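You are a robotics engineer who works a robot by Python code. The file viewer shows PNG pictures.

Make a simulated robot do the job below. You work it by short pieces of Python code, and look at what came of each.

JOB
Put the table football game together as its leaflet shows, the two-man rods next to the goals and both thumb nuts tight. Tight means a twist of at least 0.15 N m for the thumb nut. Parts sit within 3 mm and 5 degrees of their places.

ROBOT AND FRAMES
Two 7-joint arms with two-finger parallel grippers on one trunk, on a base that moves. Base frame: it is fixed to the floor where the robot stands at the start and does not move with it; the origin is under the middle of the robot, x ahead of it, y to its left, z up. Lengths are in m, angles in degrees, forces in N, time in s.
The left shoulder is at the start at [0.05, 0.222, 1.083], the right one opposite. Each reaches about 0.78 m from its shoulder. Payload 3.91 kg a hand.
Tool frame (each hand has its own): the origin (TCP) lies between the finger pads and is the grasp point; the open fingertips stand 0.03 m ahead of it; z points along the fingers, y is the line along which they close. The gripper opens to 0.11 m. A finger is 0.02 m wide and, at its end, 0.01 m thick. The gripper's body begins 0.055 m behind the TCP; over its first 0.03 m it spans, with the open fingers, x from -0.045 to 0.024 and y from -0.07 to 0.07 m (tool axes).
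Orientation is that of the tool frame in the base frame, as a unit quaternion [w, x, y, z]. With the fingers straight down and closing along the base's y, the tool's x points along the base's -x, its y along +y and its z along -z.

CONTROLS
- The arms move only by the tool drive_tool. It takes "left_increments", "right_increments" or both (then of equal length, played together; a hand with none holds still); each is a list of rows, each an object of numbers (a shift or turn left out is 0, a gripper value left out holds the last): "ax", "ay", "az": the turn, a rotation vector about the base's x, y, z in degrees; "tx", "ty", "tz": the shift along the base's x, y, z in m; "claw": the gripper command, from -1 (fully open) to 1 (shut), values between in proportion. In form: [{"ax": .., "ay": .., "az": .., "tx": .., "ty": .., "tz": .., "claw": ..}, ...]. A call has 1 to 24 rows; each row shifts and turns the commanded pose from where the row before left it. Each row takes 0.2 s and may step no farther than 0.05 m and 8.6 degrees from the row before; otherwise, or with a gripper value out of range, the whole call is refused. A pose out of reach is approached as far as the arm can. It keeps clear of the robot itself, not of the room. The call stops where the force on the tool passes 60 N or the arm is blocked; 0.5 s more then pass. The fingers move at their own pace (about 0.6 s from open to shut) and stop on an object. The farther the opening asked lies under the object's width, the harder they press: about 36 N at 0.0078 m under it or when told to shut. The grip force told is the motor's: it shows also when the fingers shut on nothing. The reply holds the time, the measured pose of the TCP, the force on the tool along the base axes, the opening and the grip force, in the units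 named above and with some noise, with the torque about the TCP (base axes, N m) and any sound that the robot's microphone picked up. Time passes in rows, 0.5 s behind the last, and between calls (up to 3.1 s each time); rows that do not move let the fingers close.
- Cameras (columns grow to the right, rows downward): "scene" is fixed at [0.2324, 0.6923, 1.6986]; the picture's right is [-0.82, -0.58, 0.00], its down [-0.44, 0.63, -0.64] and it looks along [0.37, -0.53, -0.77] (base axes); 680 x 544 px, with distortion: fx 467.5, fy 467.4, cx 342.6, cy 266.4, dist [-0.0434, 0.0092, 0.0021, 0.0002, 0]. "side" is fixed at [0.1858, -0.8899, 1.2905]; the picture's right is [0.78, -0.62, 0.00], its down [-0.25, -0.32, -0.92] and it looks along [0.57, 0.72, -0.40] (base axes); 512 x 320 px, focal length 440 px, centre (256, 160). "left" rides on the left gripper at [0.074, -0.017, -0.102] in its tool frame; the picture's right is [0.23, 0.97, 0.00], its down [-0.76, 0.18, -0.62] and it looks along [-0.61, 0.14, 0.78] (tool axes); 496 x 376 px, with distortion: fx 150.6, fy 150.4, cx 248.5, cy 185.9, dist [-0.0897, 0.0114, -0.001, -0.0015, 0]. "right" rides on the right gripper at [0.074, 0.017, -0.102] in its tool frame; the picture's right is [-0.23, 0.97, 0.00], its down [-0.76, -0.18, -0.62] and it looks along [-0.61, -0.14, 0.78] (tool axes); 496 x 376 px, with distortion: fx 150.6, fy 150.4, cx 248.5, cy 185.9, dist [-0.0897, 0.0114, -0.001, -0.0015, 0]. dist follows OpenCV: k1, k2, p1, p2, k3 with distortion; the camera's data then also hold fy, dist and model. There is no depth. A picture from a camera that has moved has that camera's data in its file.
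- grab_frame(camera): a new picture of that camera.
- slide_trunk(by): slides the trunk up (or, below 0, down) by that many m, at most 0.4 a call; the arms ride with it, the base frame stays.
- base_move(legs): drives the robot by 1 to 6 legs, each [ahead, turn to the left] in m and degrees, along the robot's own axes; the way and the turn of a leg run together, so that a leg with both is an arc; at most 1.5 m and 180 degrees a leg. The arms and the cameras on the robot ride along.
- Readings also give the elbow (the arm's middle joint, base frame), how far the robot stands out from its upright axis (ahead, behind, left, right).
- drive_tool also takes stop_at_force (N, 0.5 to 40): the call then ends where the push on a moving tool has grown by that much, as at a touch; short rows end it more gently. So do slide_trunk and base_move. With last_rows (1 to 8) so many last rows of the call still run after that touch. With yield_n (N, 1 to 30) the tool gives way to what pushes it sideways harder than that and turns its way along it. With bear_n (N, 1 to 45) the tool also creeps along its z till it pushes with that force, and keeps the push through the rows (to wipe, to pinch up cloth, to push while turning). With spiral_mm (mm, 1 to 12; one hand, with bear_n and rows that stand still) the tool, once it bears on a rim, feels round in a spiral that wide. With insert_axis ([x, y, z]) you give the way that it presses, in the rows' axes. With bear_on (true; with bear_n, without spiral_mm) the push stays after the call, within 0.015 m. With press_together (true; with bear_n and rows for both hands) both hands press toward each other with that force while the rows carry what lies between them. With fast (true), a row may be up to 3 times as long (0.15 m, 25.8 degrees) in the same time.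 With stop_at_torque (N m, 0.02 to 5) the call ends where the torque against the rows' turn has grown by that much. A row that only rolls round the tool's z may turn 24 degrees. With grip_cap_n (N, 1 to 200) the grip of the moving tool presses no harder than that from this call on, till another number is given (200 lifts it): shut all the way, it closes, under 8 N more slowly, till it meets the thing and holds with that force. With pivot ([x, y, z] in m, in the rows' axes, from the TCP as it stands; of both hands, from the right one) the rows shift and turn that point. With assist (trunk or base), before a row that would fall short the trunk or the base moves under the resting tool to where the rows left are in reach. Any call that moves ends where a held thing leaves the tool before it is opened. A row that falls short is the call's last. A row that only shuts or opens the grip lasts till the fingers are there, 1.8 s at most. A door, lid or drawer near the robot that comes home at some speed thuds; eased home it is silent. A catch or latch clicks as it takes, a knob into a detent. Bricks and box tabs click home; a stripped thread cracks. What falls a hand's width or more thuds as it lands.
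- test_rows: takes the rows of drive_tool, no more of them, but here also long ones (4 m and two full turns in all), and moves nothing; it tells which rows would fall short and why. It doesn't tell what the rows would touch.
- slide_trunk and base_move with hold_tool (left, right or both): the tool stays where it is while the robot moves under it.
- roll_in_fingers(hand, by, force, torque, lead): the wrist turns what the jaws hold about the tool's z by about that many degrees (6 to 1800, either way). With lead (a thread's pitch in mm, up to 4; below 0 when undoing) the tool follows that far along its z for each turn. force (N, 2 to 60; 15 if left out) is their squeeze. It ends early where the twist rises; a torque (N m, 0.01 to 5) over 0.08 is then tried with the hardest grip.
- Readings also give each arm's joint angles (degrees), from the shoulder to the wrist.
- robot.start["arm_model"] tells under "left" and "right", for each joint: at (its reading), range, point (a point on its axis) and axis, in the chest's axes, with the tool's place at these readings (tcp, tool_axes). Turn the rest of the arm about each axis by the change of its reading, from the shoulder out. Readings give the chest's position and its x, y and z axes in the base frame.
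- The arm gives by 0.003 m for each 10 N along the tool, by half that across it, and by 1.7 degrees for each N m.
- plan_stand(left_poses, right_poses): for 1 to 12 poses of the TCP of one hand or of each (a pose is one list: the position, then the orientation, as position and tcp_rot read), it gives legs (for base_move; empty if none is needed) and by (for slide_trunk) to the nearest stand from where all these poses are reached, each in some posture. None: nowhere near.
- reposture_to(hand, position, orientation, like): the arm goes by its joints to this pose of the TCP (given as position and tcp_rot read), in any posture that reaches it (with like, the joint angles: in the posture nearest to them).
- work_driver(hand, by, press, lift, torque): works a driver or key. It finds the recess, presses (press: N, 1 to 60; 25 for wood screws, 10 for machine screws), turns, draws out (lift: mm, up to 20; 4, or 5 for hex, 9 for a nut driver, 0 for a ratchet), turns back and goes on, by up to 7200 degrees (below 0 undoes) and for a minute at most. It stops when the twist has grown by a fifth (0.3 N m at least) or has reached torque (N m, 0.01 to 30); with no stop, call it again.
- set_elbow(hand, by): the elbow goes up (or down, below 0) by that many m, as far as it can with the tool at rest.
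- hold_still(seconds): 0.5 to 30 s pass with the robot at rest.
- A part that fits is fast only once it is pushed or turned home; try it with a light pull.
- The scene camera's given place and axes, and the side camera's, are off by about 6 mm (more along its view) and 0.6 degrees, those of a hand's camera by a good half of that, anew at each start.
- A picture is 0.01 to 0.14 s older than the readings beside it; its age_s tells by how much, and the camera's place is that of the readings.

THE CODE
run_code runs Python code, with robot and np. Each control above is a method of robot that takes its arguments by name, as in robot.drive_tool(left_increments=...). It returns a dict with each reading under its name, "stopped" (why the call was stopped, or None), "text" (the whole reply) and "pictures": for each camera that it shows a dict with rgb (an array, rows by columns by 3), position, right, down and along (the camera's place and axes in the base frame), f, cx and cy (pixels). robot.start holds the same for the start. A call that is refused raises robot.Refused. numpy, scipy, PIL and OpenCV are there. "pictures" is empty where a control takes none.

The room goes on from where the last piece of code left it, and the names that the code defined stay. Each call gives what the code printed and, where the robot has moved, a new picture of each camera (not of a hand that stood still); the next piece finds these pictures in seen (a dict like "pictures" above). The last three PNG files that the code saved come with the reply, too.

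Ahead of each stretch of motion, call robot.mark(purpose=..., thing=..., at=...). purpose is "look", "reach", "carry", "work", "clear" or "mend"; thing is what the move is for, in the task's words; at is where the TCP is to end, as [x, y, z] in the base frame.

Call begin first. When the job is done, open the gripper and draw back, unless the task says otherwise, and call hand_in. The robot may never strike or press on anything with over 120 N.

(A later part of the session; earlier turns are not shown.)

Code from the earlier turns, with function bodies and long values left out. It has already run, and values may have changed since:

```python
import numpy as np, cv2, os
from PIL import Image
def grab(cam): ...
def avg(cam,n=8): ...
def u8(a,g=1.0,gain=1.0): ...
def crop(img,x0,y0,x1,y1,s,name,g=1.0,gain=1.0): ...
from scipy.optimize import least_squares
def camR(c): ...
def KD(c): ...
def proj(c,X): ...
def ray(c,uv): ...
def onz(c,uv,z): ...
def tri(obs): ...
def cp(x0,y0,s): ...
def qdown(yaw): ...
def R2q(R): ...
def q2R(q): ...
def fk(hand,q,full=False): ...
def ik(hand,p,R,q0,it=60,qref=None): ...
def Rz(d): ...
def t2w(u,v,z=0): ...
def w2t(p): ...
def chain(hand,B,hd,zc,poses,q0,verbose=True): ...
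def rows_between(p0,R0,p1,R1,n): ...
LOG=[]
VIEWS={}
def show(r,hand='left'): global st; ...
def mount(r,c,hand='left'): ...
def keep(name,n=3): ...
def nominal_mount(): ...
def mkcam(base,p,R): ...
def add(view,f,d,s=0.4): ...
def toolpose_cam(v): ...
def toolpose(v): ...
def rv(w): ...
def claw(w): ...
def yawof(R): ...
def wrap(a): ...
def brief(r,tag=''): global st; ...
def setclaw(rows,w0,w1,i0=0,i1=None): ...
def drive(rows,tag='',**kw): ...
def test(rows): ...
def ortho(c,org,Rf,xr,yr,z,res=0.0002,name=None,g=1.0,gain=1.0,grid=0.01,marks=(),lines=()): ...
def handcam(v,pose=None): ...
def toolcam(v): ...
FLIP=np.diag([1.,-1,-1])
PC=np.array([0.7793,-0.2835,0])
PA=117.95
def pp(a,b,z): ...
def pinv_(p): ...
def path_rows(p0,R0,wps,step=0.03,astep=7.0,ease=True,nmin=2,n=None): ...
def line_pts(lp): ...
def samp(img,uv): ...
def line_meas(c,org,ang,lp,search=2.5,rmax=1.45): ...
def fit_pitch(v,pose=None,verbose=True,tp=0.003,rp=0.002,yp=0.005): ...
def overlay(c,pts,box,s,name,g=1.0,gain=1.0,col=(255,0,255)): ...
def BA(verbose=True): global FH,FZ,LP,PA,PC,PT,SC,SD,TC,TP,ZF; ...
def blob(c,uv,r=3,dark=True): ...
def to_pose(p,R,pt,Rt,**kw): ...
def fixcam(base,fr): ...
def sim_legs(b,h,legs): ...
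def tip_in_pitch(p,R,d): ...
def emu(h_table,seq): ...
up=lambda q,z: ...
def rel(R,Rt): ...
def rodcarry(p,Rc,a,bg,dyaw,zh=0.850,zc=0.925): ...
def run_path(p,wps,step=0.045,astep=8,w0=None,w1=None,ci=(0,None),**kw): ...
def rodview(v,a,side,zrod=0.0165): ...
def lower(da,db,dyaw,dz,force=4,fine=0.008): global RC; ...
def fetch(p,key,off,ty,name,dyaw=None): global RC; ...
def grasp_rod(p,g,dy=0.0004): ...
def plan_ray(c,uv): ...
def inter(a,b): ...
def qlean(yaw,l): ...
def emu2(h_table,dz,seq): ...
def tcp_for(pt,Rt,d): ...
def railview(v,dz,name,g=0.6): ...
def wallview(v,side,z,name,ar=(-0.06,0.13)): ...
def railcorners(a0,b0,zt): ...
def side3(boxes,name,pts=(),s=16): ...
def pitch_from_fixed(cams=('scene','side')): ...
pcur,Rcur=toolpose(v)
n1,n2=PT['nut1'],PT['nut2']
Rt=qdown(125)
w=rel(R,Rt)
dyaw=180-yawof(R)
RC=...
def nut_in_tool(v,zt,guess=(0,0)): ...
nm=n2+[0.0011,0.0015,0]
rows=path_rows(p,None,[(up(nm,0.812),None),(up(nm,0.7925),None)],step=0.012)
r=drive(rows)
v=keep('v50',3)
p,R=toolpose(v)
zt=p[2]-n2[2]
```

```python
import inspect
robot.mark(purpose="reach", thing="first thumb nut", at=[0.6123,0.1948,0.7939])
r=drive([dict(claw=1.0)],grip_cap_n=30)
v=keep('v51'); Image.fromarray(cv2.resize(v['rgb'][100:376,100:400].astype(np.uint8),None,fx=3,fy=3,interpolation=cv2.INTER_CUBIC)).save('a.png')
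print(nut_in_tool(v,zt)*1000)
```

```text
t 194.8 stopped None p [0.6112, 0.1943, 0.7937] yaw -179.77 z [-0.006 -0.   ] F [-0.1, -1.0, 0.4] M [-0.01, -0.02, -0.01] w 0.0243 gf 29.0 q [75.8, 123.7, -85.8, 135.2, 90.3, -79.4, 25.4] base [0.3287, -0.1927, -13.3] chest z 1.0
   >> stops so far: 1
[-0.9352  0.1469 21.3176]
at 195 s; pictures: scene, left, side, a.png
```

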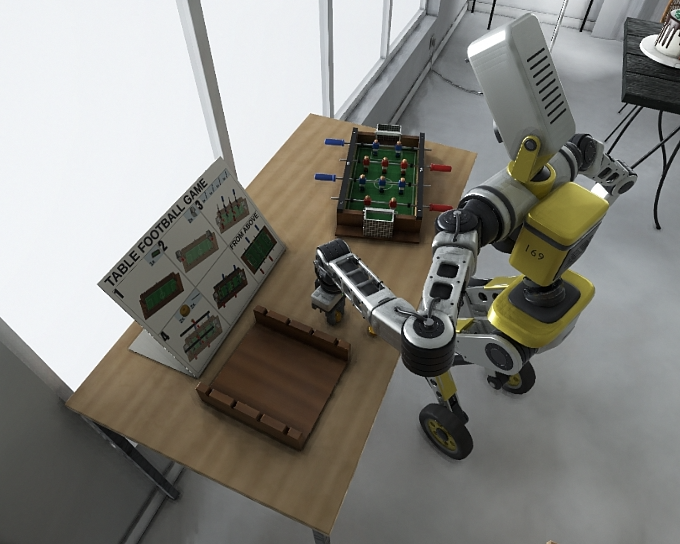

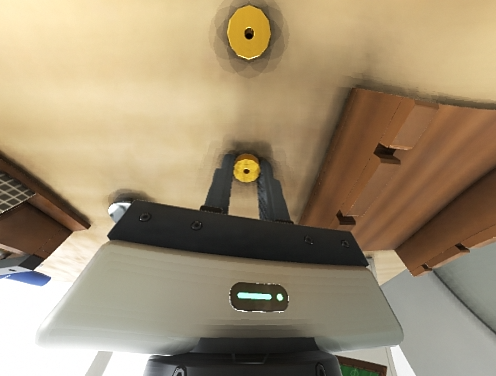

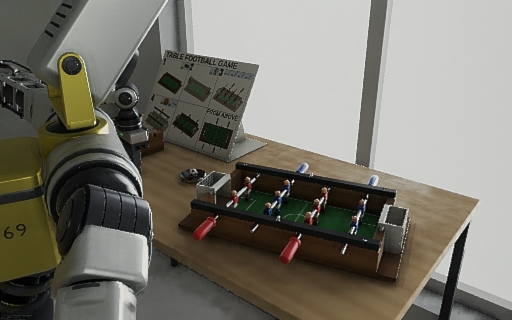

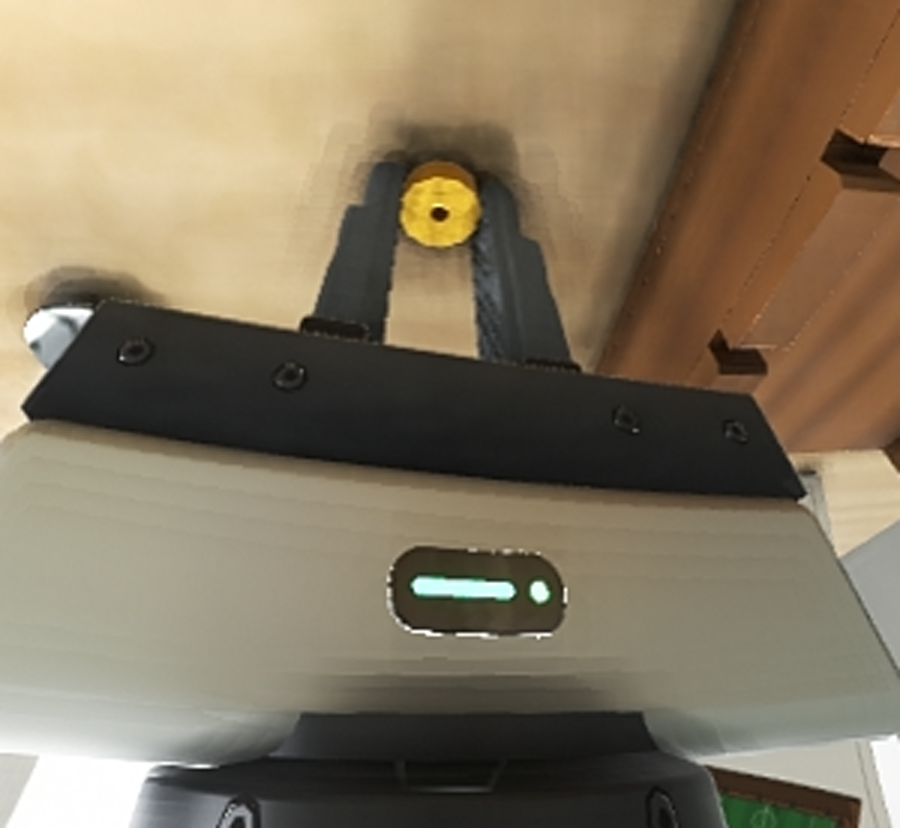

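```python
p=np.array(st['left_position'])+np.array([0.0005,0.0002,0])
SF=pp(0,-0.1078,0.892)
Rt=qdown(118)
tgt=SF-Rt@np.array([-0.0009,0.0001,0])
robot.mark(purpose="carry", thing="first thumb nut", at=[float(tgt[0]),float(tgt[1]),0.875])
wps=[(up(p,0.825)+np.array([0.004,-0.004,0]),None),(up(p,0.875)+np.array([0.035,-0.04,0]),[0,0,-4]),(t2w(0.76,-0.2,0.905),[0,0,-40]),(tgt+np.array([0,0.02,0.010]),[0,0,-59]),(tgt,[0,0,-62])]
r=run_path(p,wps,step=0.04,astep=7)
if r:
    RC=qdown(118)
    v=keep('v52',4); pose=fit_pitch(v); print(nut_in_tool(v,zt)*1000)
    Image.fromarray(cv2.resize(v['rgb'][40:260,120:380].astype(np.uint8),None,fx=4,fy=4,interpolation=cv2.INTER_CUBIC)).save('a.png')
```

```text
rows 16
test: every row is in reach
 t 198.5 stopped None p [0.8734, -0.233, 0.8934] yaw 117.99 z [0.0007 0.0089] F [-0.7, -0.8, -0.5] M [-0.01, -0.03, 0.03] w 0.0243 gf 28.5 q [93.2, 16.4, -79.0, 65.9, 87.6, -102.4, 0.9] base [0.3287, -0.1927, -13.3] chest z 1.0039
   >> stops so far: 1
fit n 162 rms 0.15 corr [-2.17  1.33 -0.32 -3.55 -1.8   1.24] sd [0.19 0.19 0.23 1.19 1.41 0.58] | tool in pitch [   1.42 -107.18  892.55] yaw rel 0.28 tilt(pitch ax) deg [ 0.15 -0.27]
[-0.948   0.2532 21.3176]
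at 198 s; pictures: scene, left, side, a.png
```

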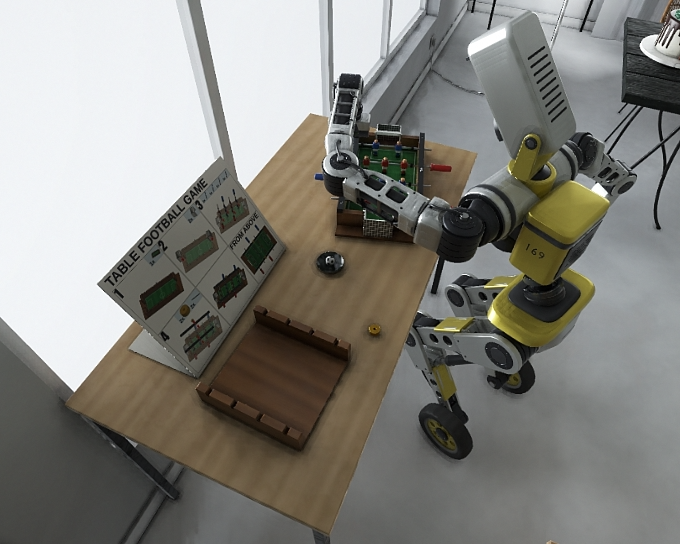

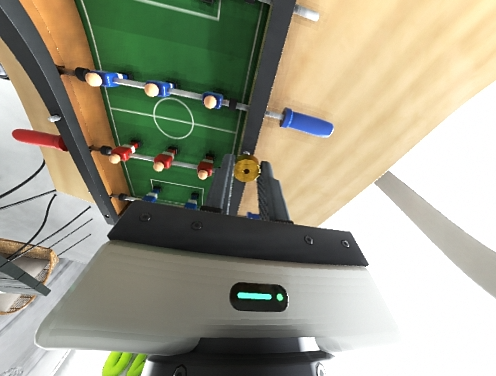

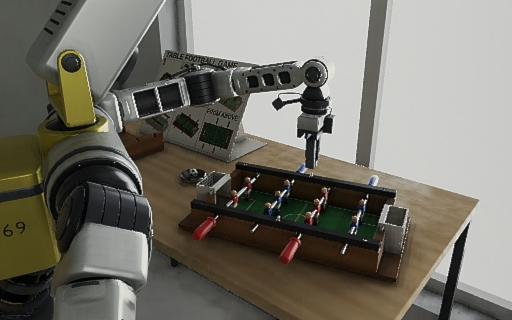

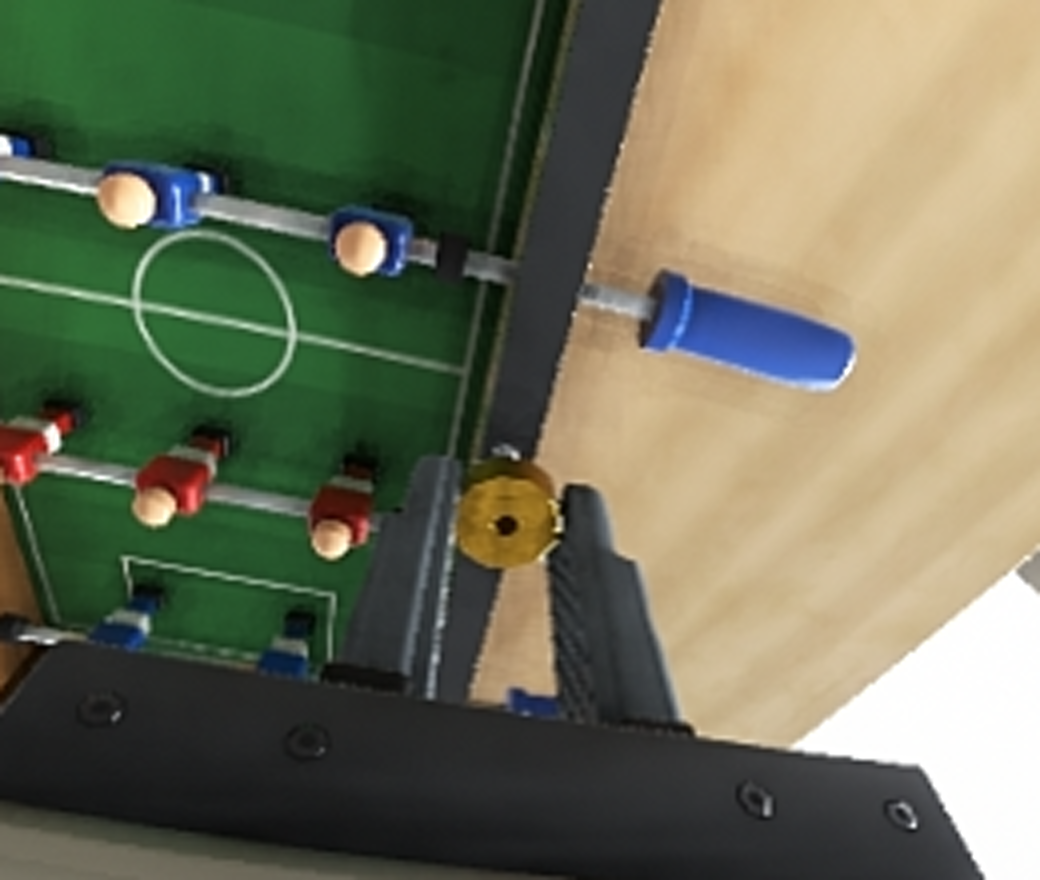

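```python
v=VIEWS['v52']; c=handcam(v,v['pose'])
p,R=v['pose']
print('nut bottom',pinv_(p+R@np.array([-0.00095,0.00025,0.0333]))*1000)
pts=[pp(0,-0.1078,0.831),pp(0,-0.1078,0.841)]
uv=proj(c,np.array(pts)); print(uv)
overlay(c,uv,(225,135,270,185),20,'a.png',0.7,1.3)
side3([(295,145,335,200)],'b.png',pts=pts+[p+R@np.array([-0.00095,0.00025,0.0333])],s=16)
print(st["left joints allow a turn about the tool's z of"])
```

```text
nut bottom [   0.5573 -107.5944  859.2509]
[[246.3933 152.831 ]
 [246.3671 156.7969]]
[170.0, -170.0]
at 198 s; pictures: a.png, b.png
```

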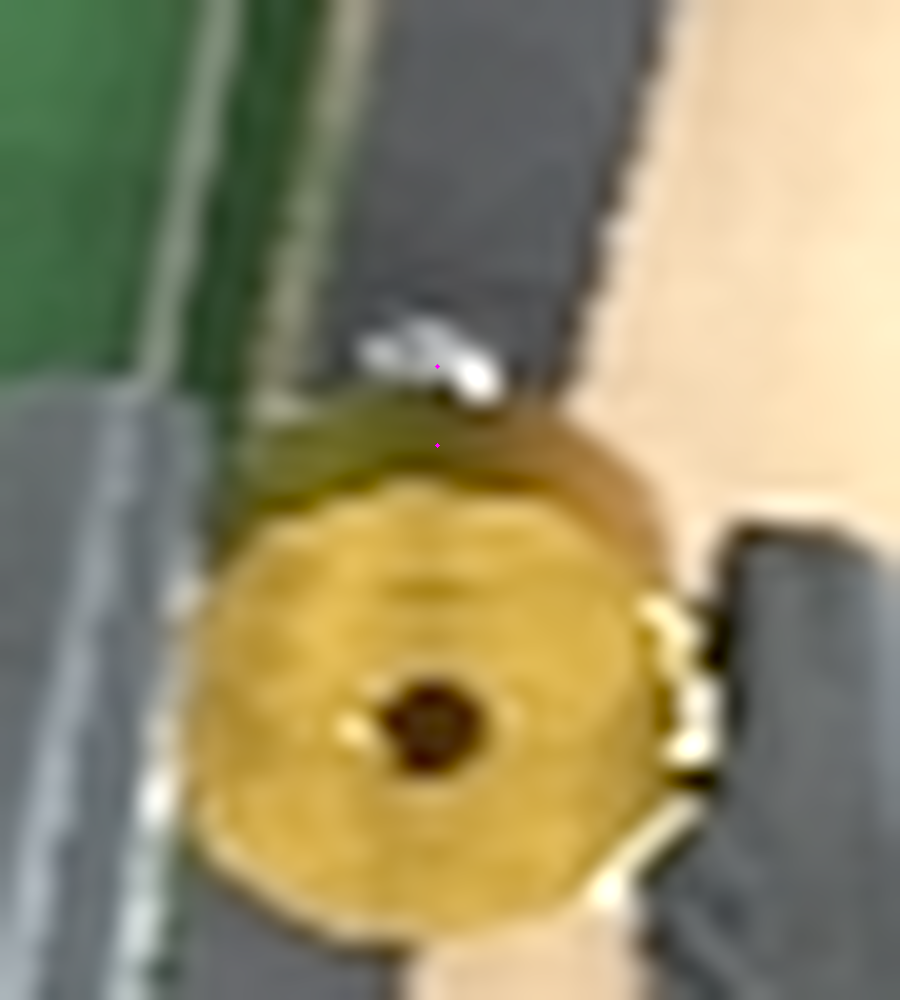

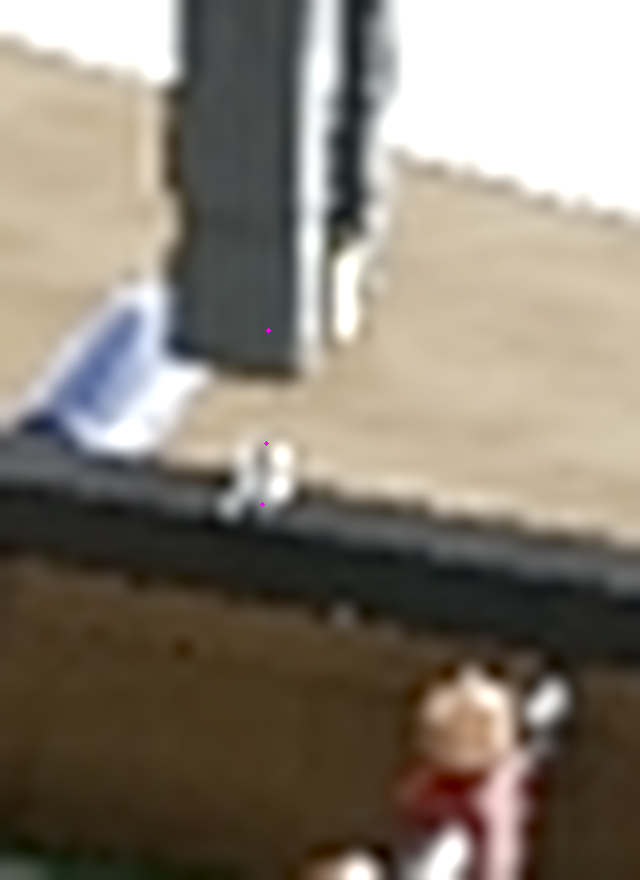

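```python
d=Rz(PA)@np.array([-0.0005,-0.0002,0])
rows=[dict(tx=float(d[0])/2,ty=float(d[1])/2,tz=-0.004),dict(tx=float(d[0])/2,ty=float(d[1])/2,tz=-0.005),dict(tz=-0.004),dict(tz=-0.002)]+[dict(tz=-0.001)]*12
r=drive(rows,stop_at_force=3)
v=keep('v53',4); p,R=fit_pitch(v); nt=nut_in_tool(v,zt); print(nt*1000)
print('nut bottom',pinv_(p+R@np.array([nt[0],nt[1],0.0333]))*1000)
Image.fromarray(cv2.resize(v['rgb'][120:220,190:300].astype(np.uint8),None,fx=9,fy=9,interpolation=cv2.INTER_CUBIC)).save('a.png')
side3([(295,145,335,200)],'b.png',pts=pts+[p+R@np.array([-0.00095,0.00025,0.0333])],s=16)
```

```text
t 201.0 stopped stopped in row 10 (left hand): the force on the tool changed by as much as was asked; the commanded pose now lies on the row's line, as far along as the tool got p [0.8732, -0.2314, 0.8725] yaw 117.99 z [0.0048 0.0041] F [0.8, -0.6, -1.1] M [0.01, -0.02, -0.01] w 0.0243 gf 27.9 q [92.2, 17.2, -81.2, 67.0, 88.0, -99.5, 1.2] base [0.3287, -0.1927, -13.3] chest z 1.0019
   >> stops so far: 1
   >> stopped in row 10 (left hand): the force on the tool changed by as much as was asked; the commanded pose now lies on the row's line, as far along as the tool got
fit n 146 rms 0.13 corr [-1.37  0.76 -0.01 -0.81 -0.75  1.66] sd [0.15 0.16 0.22 1.06 1.24 0.61] | tool in pitch [   1.02 -107.79  872.83] yaw rel 0.31 tilt(pitch ax) deg [ 0.01 -0.28]
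[-0.9538  0.2026 21.3176]
nut bottom [   0.0665 -108.1576  839.5359]
at 201 s; pictures: scene, left, side, a.png, b.png
```

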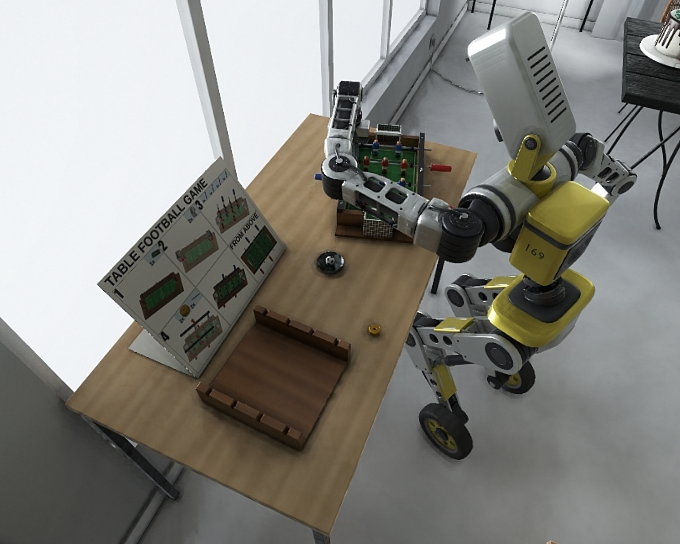

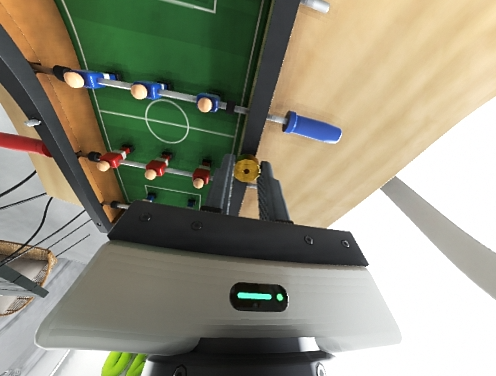

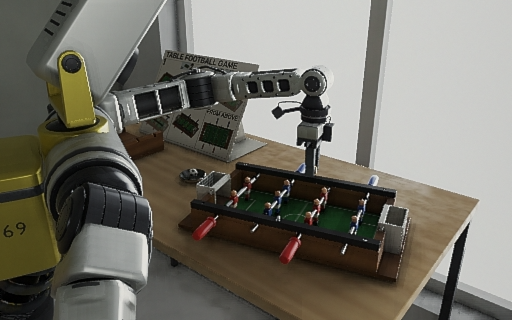

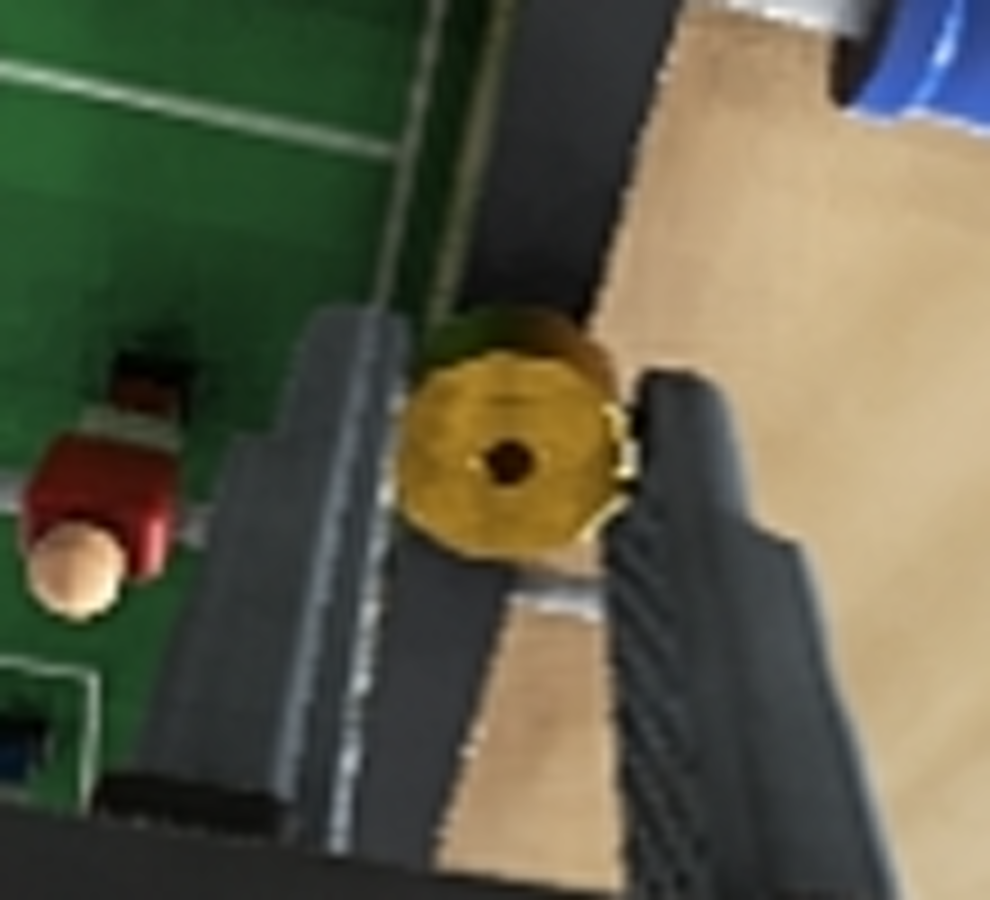

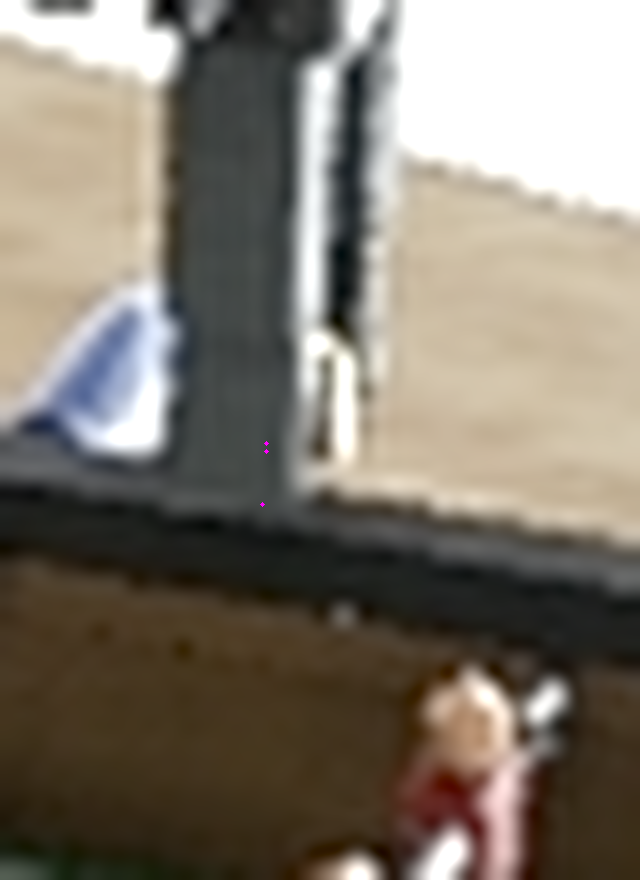

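```python
robot.mark(purpose="work", thing="first thumb nut", at=[0.8725,-0.2320,0.864])
piv=(R@np.array([-0.0008,0.0001,0.0])).tolist(); piv[2]=0.0
rows=[dict(az=-4.0)]+[dict(az=-8.4)]*18+[dict(az=-4.0)]
print(sum(x['az'] for x in rows))
if test(rows):
    r=drive(rows,bear_n=4,pivot=piv,stop_at_torque=0.15)
    print(r['text'])
    v=keep('v54',4); nt=nut_in_tool(v,zt); print(nt*1000)
    p,R=fit_pitch(v)
    print('nut bottom',pinv_(p+R@np.array([nt[0],nt[1],0.0333]))*1000)
    Image.fromarray(cv2.resize(v['rgb'][120:220,190:300].astype(np.uint8),None,fx=9,fy=9,interpolation=cv2.INTER_CUBIC)).save('a.png')
    side3([(295,145,335,200)],'b.png',pts=pts+[p+R@np.array([-0.00095,0.00025,0.0333])],s=16)
```

```text
-159.20000000000002
test: every row is in reach
 t 205.5 stopped None p [0.8722, -0.2315, 0.8693] yaw -40.96 z [-0.0049  0.004 ] F [-4.8, 5.8, 4.2] M [0.12, 0.08, 0.02] w 0.0243 gf 28.1 q [90.1, 17.0, -78.3, 66.9, 85.6, -101.1, -158.0] base [0.3287, -0.1927, -13.3] chest z 1.0024
   >> stops so far: 1
t: 205.5
left_position: [0.8722, -0.2315, 0.8693]
left_tcp_rot: [-0.001, 0.937, -0.35, -0.003]
left_contact_force: [-4.8, 5.8, 4.2]
left_moment: [0.12, 0.08, 0.02]
left_gripper_width: 0.0243
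left_gripper_force: 28.1
left_joint angles: [90.1, 17.0, -78.3, 66.9, 85.6, -101.1, -158.0]
left_elbow: [0.7264, 0.0061, 1.0094]
right_position: [0.2471, -0.6059, 0.3703]
right_tcp_rot: [-0.004, 0.598, 0.8, -0.041]
right_contact_force: [-0.4, -0.3, -0.7]
right_moment: [0.03, 0.01, 0.01]
right_gripper_width: 0.1103
right_gripper_force: 0.1
right_joint angles: [-28.2, 56.1, -50.8, 77.9, -163.7, 23.0, -66.1]
right_elbow: [0.2001, -0.6378, 0.8403]
left joints allow a turn about the tool's z of: [10.0, -330.0]
trunk travel left (down, up): [-0.244, 0.238]
robot x, y, heading: [0.3287, -0.1927, -13.3]
stands out: [0.636, 0.293, 0.36, 0.529]
chest position: [0.3277, -0.1922, 1.0024]
chest axes: [[0.9727, -0.2322, 0.0009], [0.2322, 0.9727, -0.0003], [-0.0008, 0.0005, 1.0]]
stops so far: 1
[-1.1915  0.1259 21.3176]
fit n 148 rms 0.13 corr [-0.75 -1.38  0.67 -0.47  0.56  4.03] sd [0.2  0.15 0.18 0.89 1.06 0.76] | tool in pitch [   0.07 -107.83  869.96] yaw rel -158.47 tilt(pitch ax) deg [0.28 0.19]
nut bottom [   1.2961 -107.1635  836.6723]
at 206 s; pictures: scene, left, side, a.png, b.png
```

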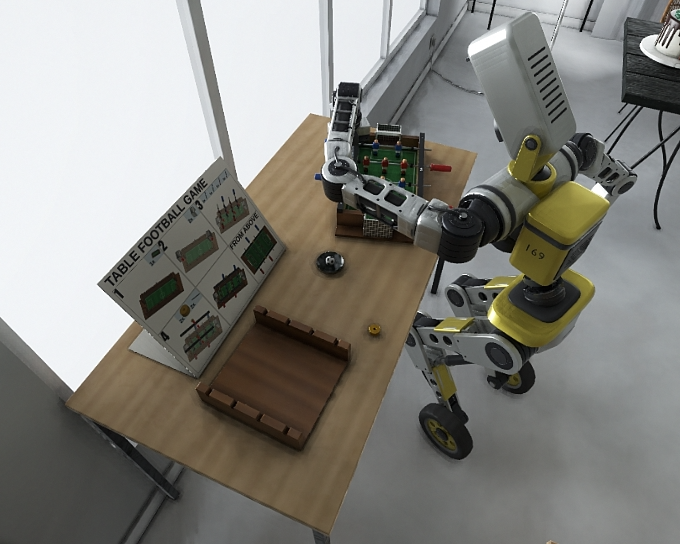

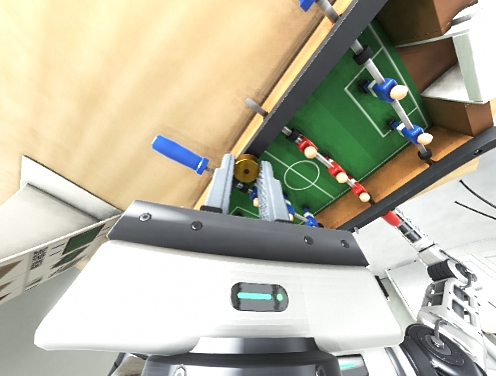

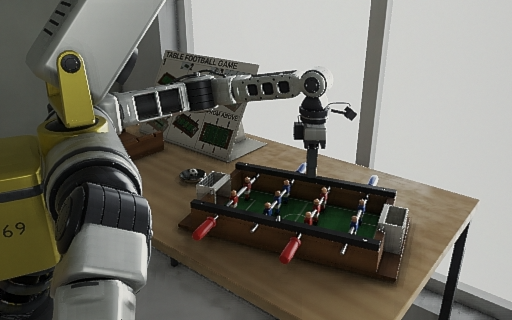

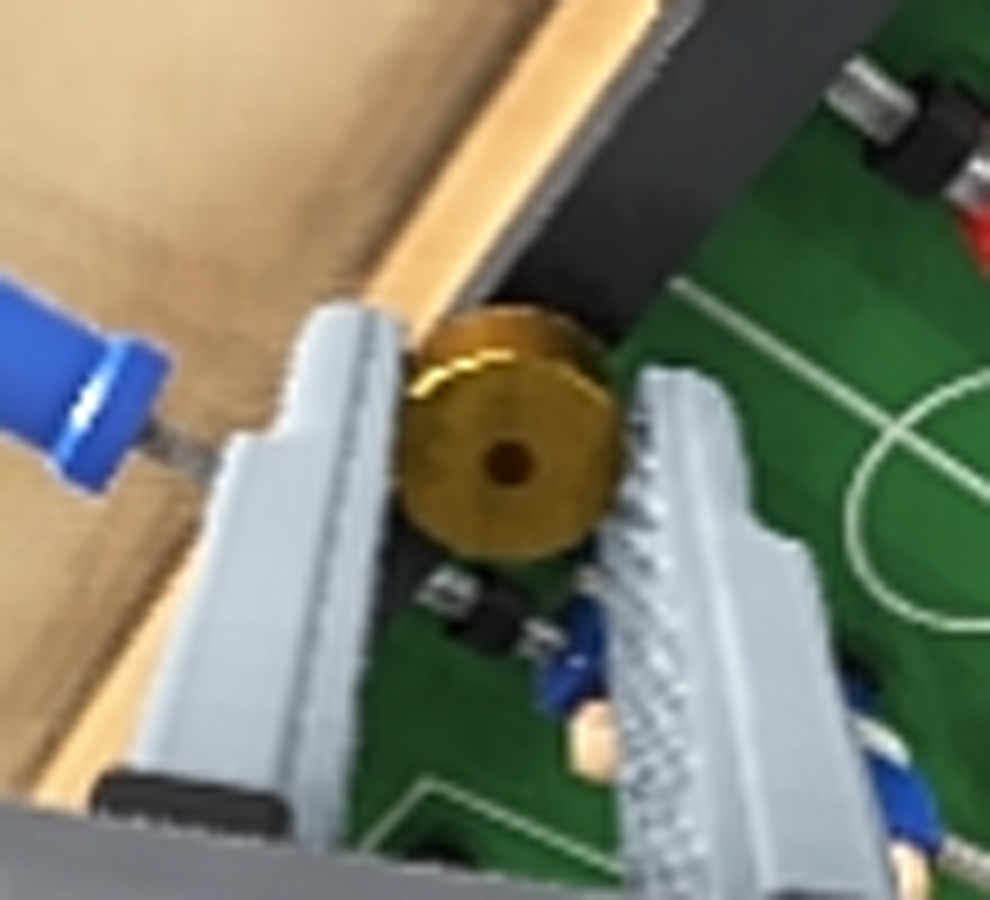

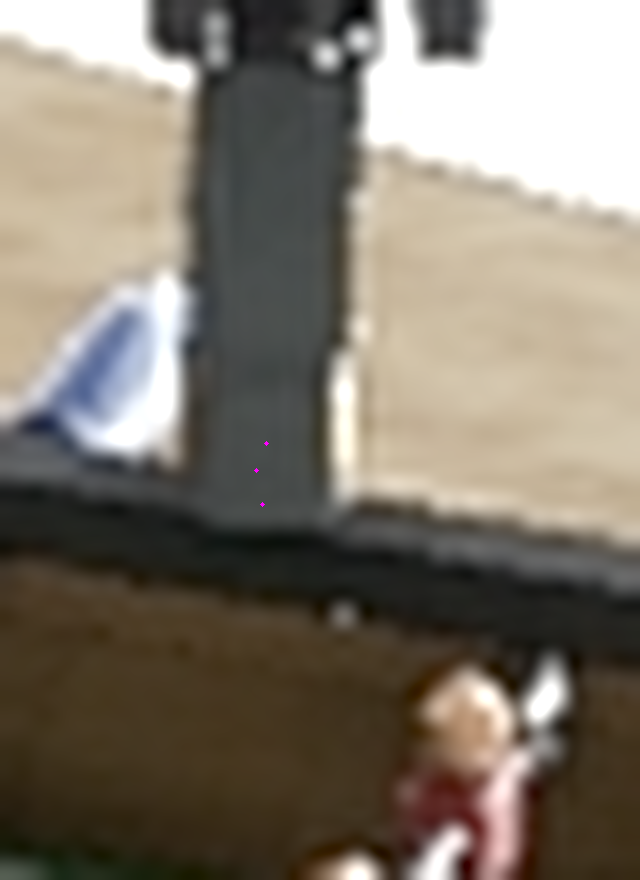

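```python
d=Rz(PA)@np.array([0.0012,0.0002,0])
r=drive([dict(tx=float(d[0]),ty=float(d[1]),tz=0.0008)])
r=brief(robot.roll_in_fingers(hand='left',by=1800,force=15,torque=0.24,lead=1.0))
print(r['text'][-900:])
v=keep('v55',4); nt=nut_in_tool(v,zt); print(nt*1000)
p,R=fit_pitch(v)
Image.fromarray(cv2.resize(v['rgb'][120:220,190:300].astype(np.uint8),None,fx=9,fy=9,interpolation=cv2.INTER_CUBIC)).save('a.png')
side3([(295,145,335,200)],'b.png',pts=pts,s=16)
```

```text
t 205.9 stopped None p [0.8722, -0.2315, 0.8693] yaw -40.96 z [-0.0056  0.0021] F [-3.2, 3.3, 2.7] M [0.11, 0.12, 0.05] w 0.0243 gf 28.9 q [90.1, 17.2, -78.3, 67.2, 85.6, -101.1, -158.0] base [0.3287, -0.1928, -13.3] chest z 1.0024
   >> stops so far: 1
 t 271.8 stopped None p [0.8723, -0.2314, 0.8668] yaw -31.32 z [-0.0041 -0.0072] F [0.1, -0.5, -0.4] M [0.01, 0.02, 0.0] w 0.0387 gf 0.1 q [80.7, 14.4, -62.0, 67.4, 71.4, -109.3, -150.3] base [0.3287, -0.1927, -13.3] chest z 1.0062
   >> stops so far: 1
   >> fingers rolled: 1070.0
   >> strokes: 7
force: [0.1, -0.5, -0.4]
left_mean force: [-0.03, 0.06, 0.0]
left_moment: [0.01, 0.02, 0.0]
left_gripper_width: 0.0387
left_gripper_force: 0.1
left_joint angles: [80.7, 14.4, -62.0, 67.4, 71.4, -109.3, -150.3]
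left_elbow: [0.7245, 0.0001, 0.9673]
right_position: [0.247, -0.606, 0.3702]
right_tcp_rot: [-0.005, 0.599, 0.8, -0.041]
right_contact_force: [0.4, -0.1, -1.2]
right_mean force: [0.07, 0.15, 0.07]
right_moment: [0.0, 0.02, -0.02]
right_gripper_width: 0.1103
right_gripper_force: 0.0
right_joint angles: [-27.7, 55.6, -51.2, 77.0, -163.5, 22.7, -66.5]
right_elbow: [0.1993, -0.636, 0.8419]
trunk travel left (down, up): [-0.248, 0.235]
robot x, y, heading: [0.3287, -0.1927, -13.3]
stands out: [0.639, 0.293, 0.353, 0.527]
chest position: [0.3284, -0.1916, 1.0062]
chest axes: [[0.9727, -0.2323, 0.0], [0.2323, 0.9727, 0.0], [0.0, 0.0, 1.0]]
stops so far: 1
fingers rolled: 1070.0
strokes: 7
[-2.1942  0.2482 21.3176]
fit n 126 rms 0.08 corr [ 0.59 -1.53  0.77 -0.74  2.91 -0.42] sd [0.24 0.18 0.2  1.03 1.26 0.9 ] | tool in pitch [  -0.84 -108.82  867.77] yaw rel -149.09 tilt(pitch ax) deg [-0.24  0.57]
at 272 s; pictures: scene, left, side, a.png, b.png
```

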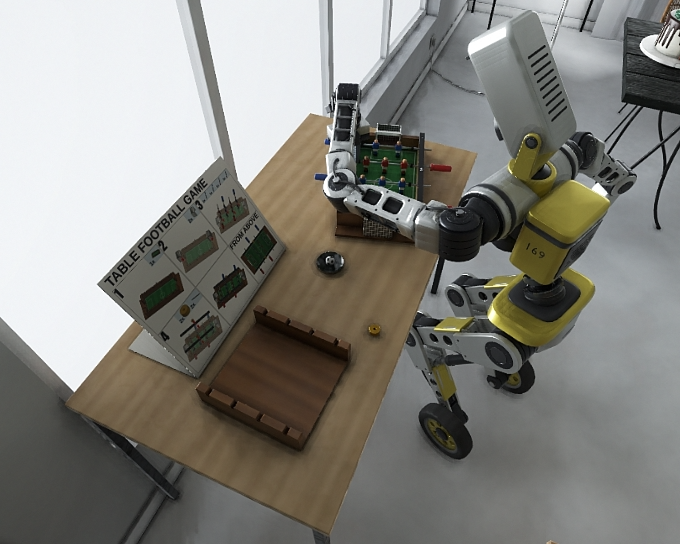

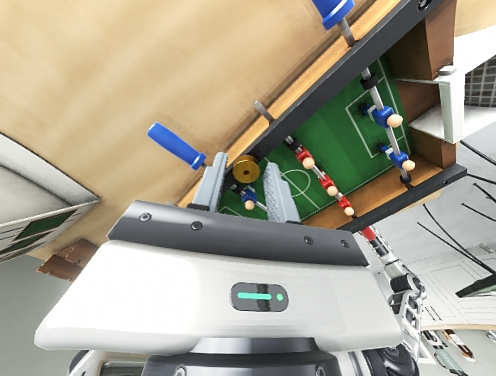

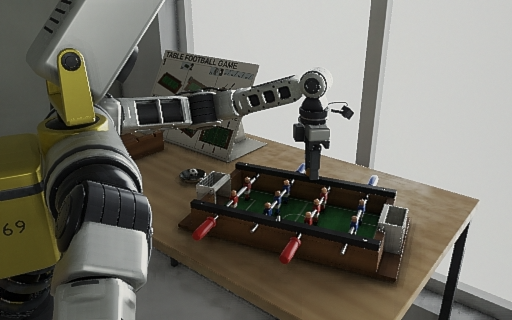

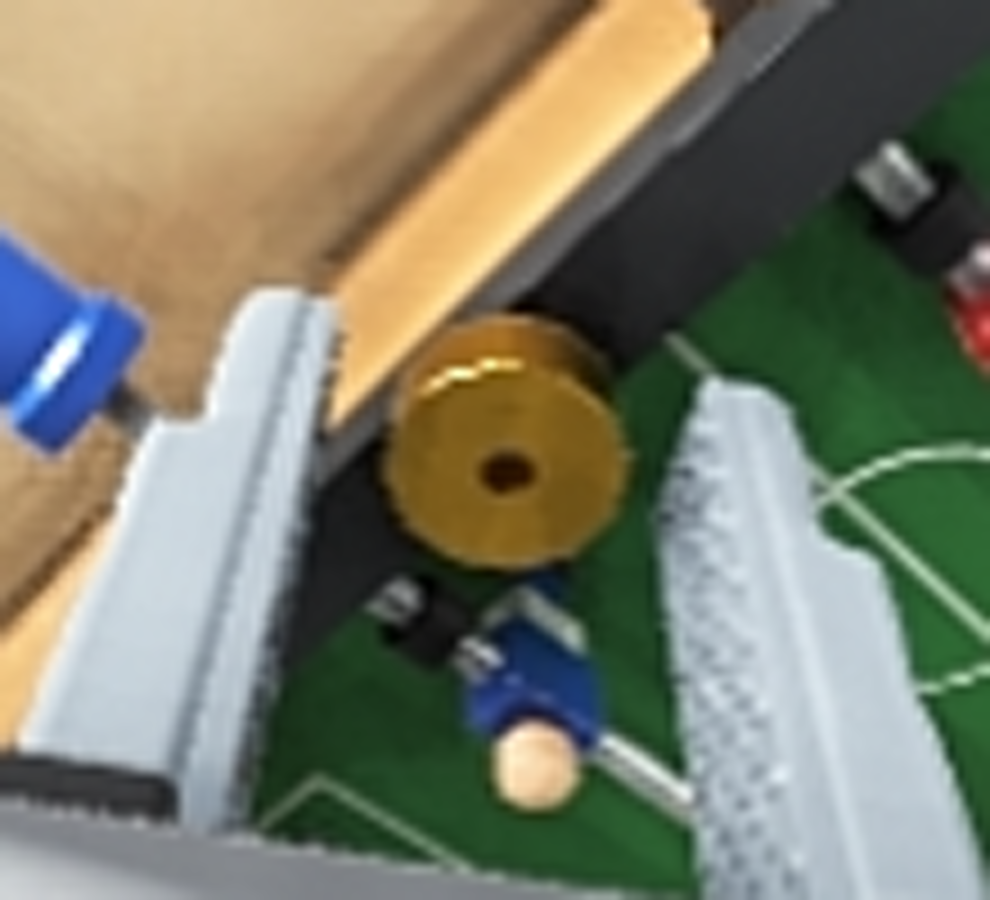

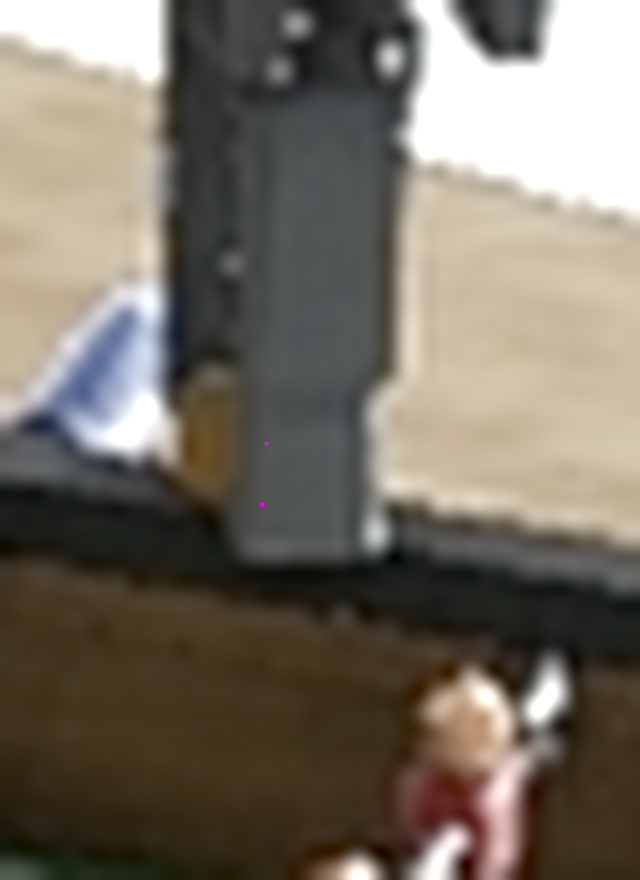

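```python
print(LOG[-1]['text'][:200])
d=Rz(PA)@np.array([0.0013,0.0009,0])
r=drive([dict(tx=float(d[0]),ty=float(d[1]))])
r=brief(robot.roll_in_fingers(hand='left',by=1800,force=15,torque=0.24,lead=1.0))
v=keep('v56',4); nt=nut_in_tool(v,zt); print(nt*1000)
p,R=fit_pitch(v)
Image.fromarray(cv2.resize(v['rgb'][120:220,190:300].astype(np.uint8),None,fx=9,fy=9,interpolation=cv2.INTER_CUBIC)).save('a.png')
side3([(295,145,335,200)],'b.png',pts=pts,s=16)
```

```text
t: 271.8
left_position: [0.8723, -0.2314, 0.8668]
left_tcp_rot: [0.004, 0.963, -0.27, -0.001]
left_contact_force: [0.1, -0.5, -0.4]
left_mean force: [-0.03, 0.06, 0.0]
left_moment: [0.01, 0.02, 0.0]
l
 t 272.3 stopped None p [0.8711, -0.2315, 0.8683] yaw -31.32 z [-0.0022 -0.0077] F [-0.3, 1.0, -0.8] M [0.0, -0.03, -0.01] w 0.0387 gf 0.0 q [81.4, 15.0, -63.3, 67.8, 72.7, -108.6, -149.9] base [0.3287, -0.1927, -13.3] chest z 1.0065
   >> stops so far: 1
 t 323.2 stopped the twist at the wrist rose to the torque asked for p [0.8722, -0.2305, 0.8665] yaw 134.72 z [-0.0015 -0.0037] F [0.0, 0.4, 0.3] M [0.02, -0.02, 0.01] w 0.0394 gf 0.1 q [74.5, 10.2, -49.7, 67.4, 58.7, -116.1, 12.3] base [0.3287, -0.1927, -13.3] chest z 1.0064
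   >> stops so far: 1
   >> fingers rolled: 430.0
   >> strokes: 6
   >> stopped: the twist at the wrist rose to the torque asked for
[-2.4214  0.3985 21.3176]
fit n 154 rms 0.09 corr [-1.71  0.03  0.72  0.53 -3.14  0.61] sd [0.17 0.12 0.27 1.03 1.38 0.49] | tool in pitch [   1.73 -107.46  867.19] yaw rel 16.98 tilt(pitch ax) deg [-0.14 -0.02]
at 323 s; pictures: scene, left, side, a.png, b.png
```

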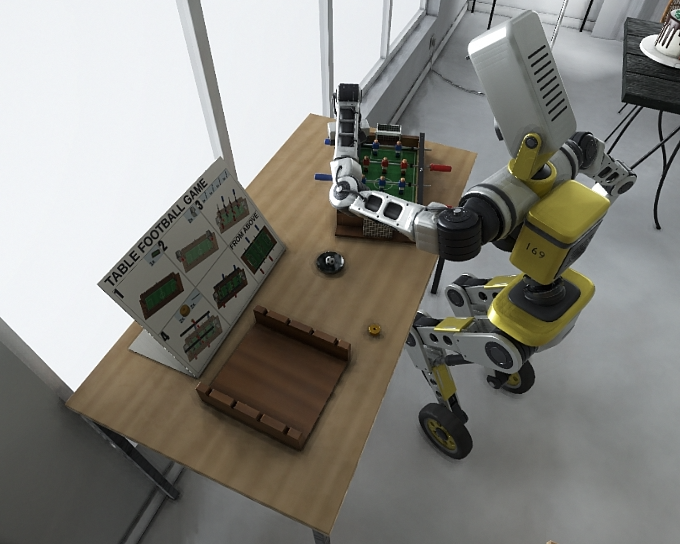

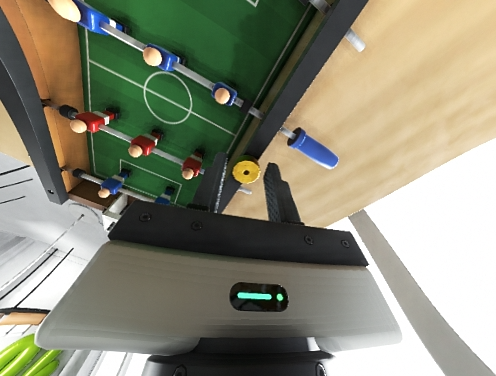

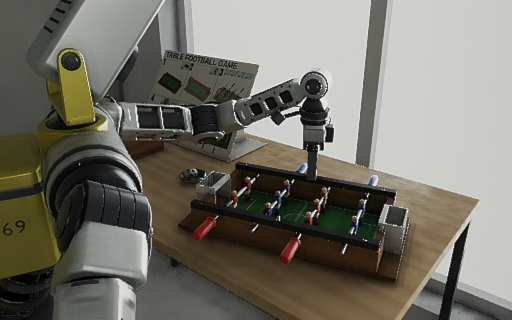

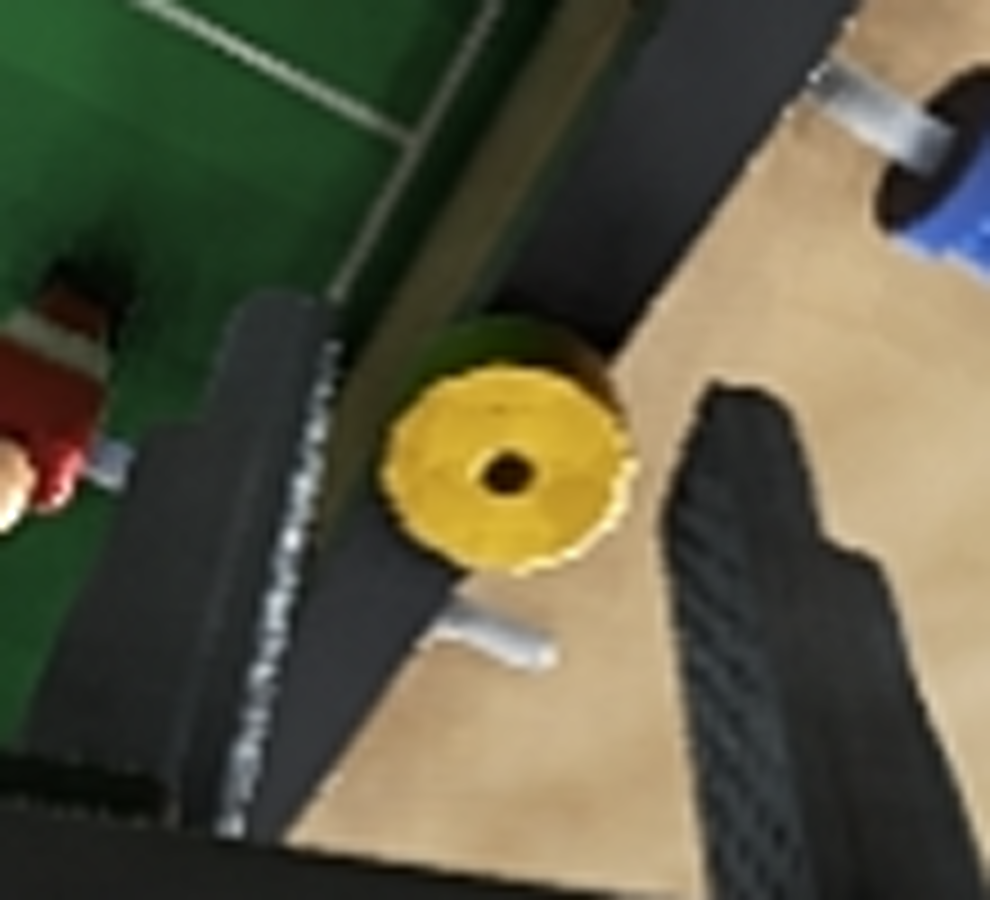

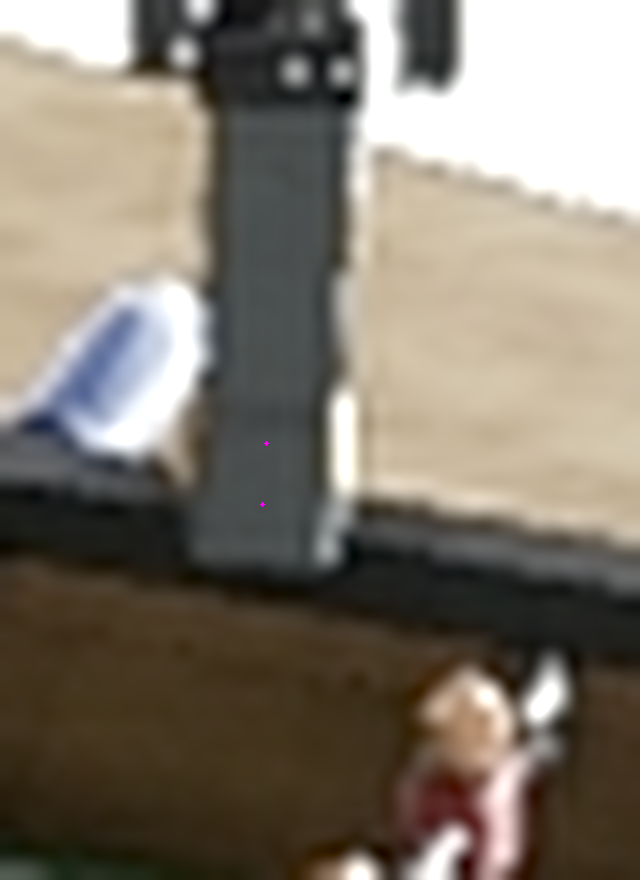

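```python
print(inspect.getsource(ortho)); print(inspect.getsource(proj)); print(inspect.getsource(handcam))
def tri(cams,uvs,x0):
    f=lambda x:np.concatenate([(proj(c,x[None])[0]-u) for c,u in zip(cams,uvs)])
    s=least_squares(f,x0,x_scale=1e-3); return s.x,s.fun
def holeuv(v):
    n=nut_in_tool(v,zt,guess=(-0.002,0)); return proj(toolcam(v),n[None])[0]
cs=[handcam(VIEWS[k],VIEWS[k]['pose']) for k in ('v55','v56')]
x,e=tri(cs,[holeuv(VIEWS[k]) for k in ('v55','v56')],pp(0,-0.108,0.845)); print('nut top 55/56',pinv_(x)*1000,e)
cs2=[handcam(VIEWS[k],VIEWS[k]['pose']) for k in ('v53','v54')]
x,e=tri(cs2,[holeuv(VIEWS[k]) for k in ('v53','v54')],pp(0,-0.108,0.845)); print('nut top 53/54',pinv_(x)*1000,e)
# rail profile across b at rail-top height in each view
import matplotlib
```

```text
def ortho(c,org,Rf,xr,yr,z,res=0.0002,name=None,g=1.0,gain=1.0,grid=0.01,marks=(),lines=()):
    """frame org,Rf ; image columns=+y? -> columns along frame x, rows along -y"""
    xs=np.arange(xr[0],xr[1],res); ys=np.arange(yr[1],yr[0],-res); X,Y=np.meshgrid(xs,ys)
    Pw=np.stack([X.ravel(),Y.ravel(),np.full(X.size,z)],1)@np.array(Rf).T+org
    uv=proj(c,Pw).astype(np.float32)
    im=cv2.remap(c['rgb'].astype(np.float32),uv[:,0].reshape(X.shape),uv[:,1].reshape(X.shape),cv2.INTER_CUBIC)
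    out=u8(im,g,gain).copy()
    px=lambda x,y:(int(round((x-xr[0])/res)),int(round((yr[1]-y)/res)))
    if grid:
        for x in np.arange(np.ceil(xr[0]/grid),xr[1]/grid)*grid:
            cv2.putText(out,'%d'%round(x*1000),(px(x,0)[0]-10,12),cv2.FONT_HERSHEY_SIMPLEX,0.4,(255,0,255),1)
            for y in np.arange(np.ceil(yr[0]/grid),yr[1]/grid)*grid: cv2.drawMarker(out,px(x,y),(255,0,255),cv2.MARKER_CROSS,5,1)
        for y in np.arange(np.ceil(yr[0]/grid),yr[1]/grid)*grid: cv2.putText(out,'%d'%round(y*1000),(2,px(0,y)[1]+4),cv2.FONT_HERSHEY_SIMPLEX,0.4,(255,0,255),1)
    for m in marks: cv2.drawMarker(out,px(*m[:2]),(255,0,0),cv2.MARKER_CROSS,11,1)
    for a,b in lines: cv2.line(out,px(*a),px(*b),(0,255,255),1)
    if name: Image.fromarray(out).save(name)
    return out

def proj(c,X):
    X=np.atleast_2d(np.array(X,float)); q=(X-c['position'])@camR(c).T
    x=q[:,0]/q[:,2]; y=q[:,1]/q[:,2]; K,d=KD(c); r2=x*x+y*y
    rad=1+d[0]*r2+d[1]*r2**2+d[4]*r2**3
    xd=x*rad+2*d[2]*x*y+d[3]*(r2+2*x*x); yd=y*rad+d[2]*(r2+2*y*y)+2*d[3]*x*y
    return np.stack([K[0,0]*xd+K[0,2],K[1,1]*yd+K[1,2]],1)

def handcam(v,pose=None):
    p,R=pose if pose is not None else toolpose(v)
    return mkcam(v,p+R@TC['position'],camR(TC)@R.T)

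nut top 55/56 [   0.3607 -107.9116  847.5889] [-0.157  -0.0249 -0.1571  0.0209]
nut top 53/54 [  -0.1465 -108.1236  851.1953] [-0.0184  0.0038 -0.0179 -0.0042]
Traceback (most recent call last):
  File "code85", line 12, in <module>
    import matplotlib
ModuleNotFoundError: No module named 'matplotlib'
at 323 s; pictures: none, as the robot has not moved
```

```python
org=np.array([PC[0],PC[1],0]); ims=[]
for k in ('v52','v53','v54','v55','v56'):
    c=handcam(VIEWS[k],VIEWS[k]['pose'])
    ims.append(ortho(c,org,Rz(PA),(-0.08,0.08),(-0.128,-0.088),0.831,res=0.00015,g=0.55,grid=0.008))
Image.fromarray(np.vstack(ims)).save('a.png')
```

```text
at 323 s; pictures: a.png
```

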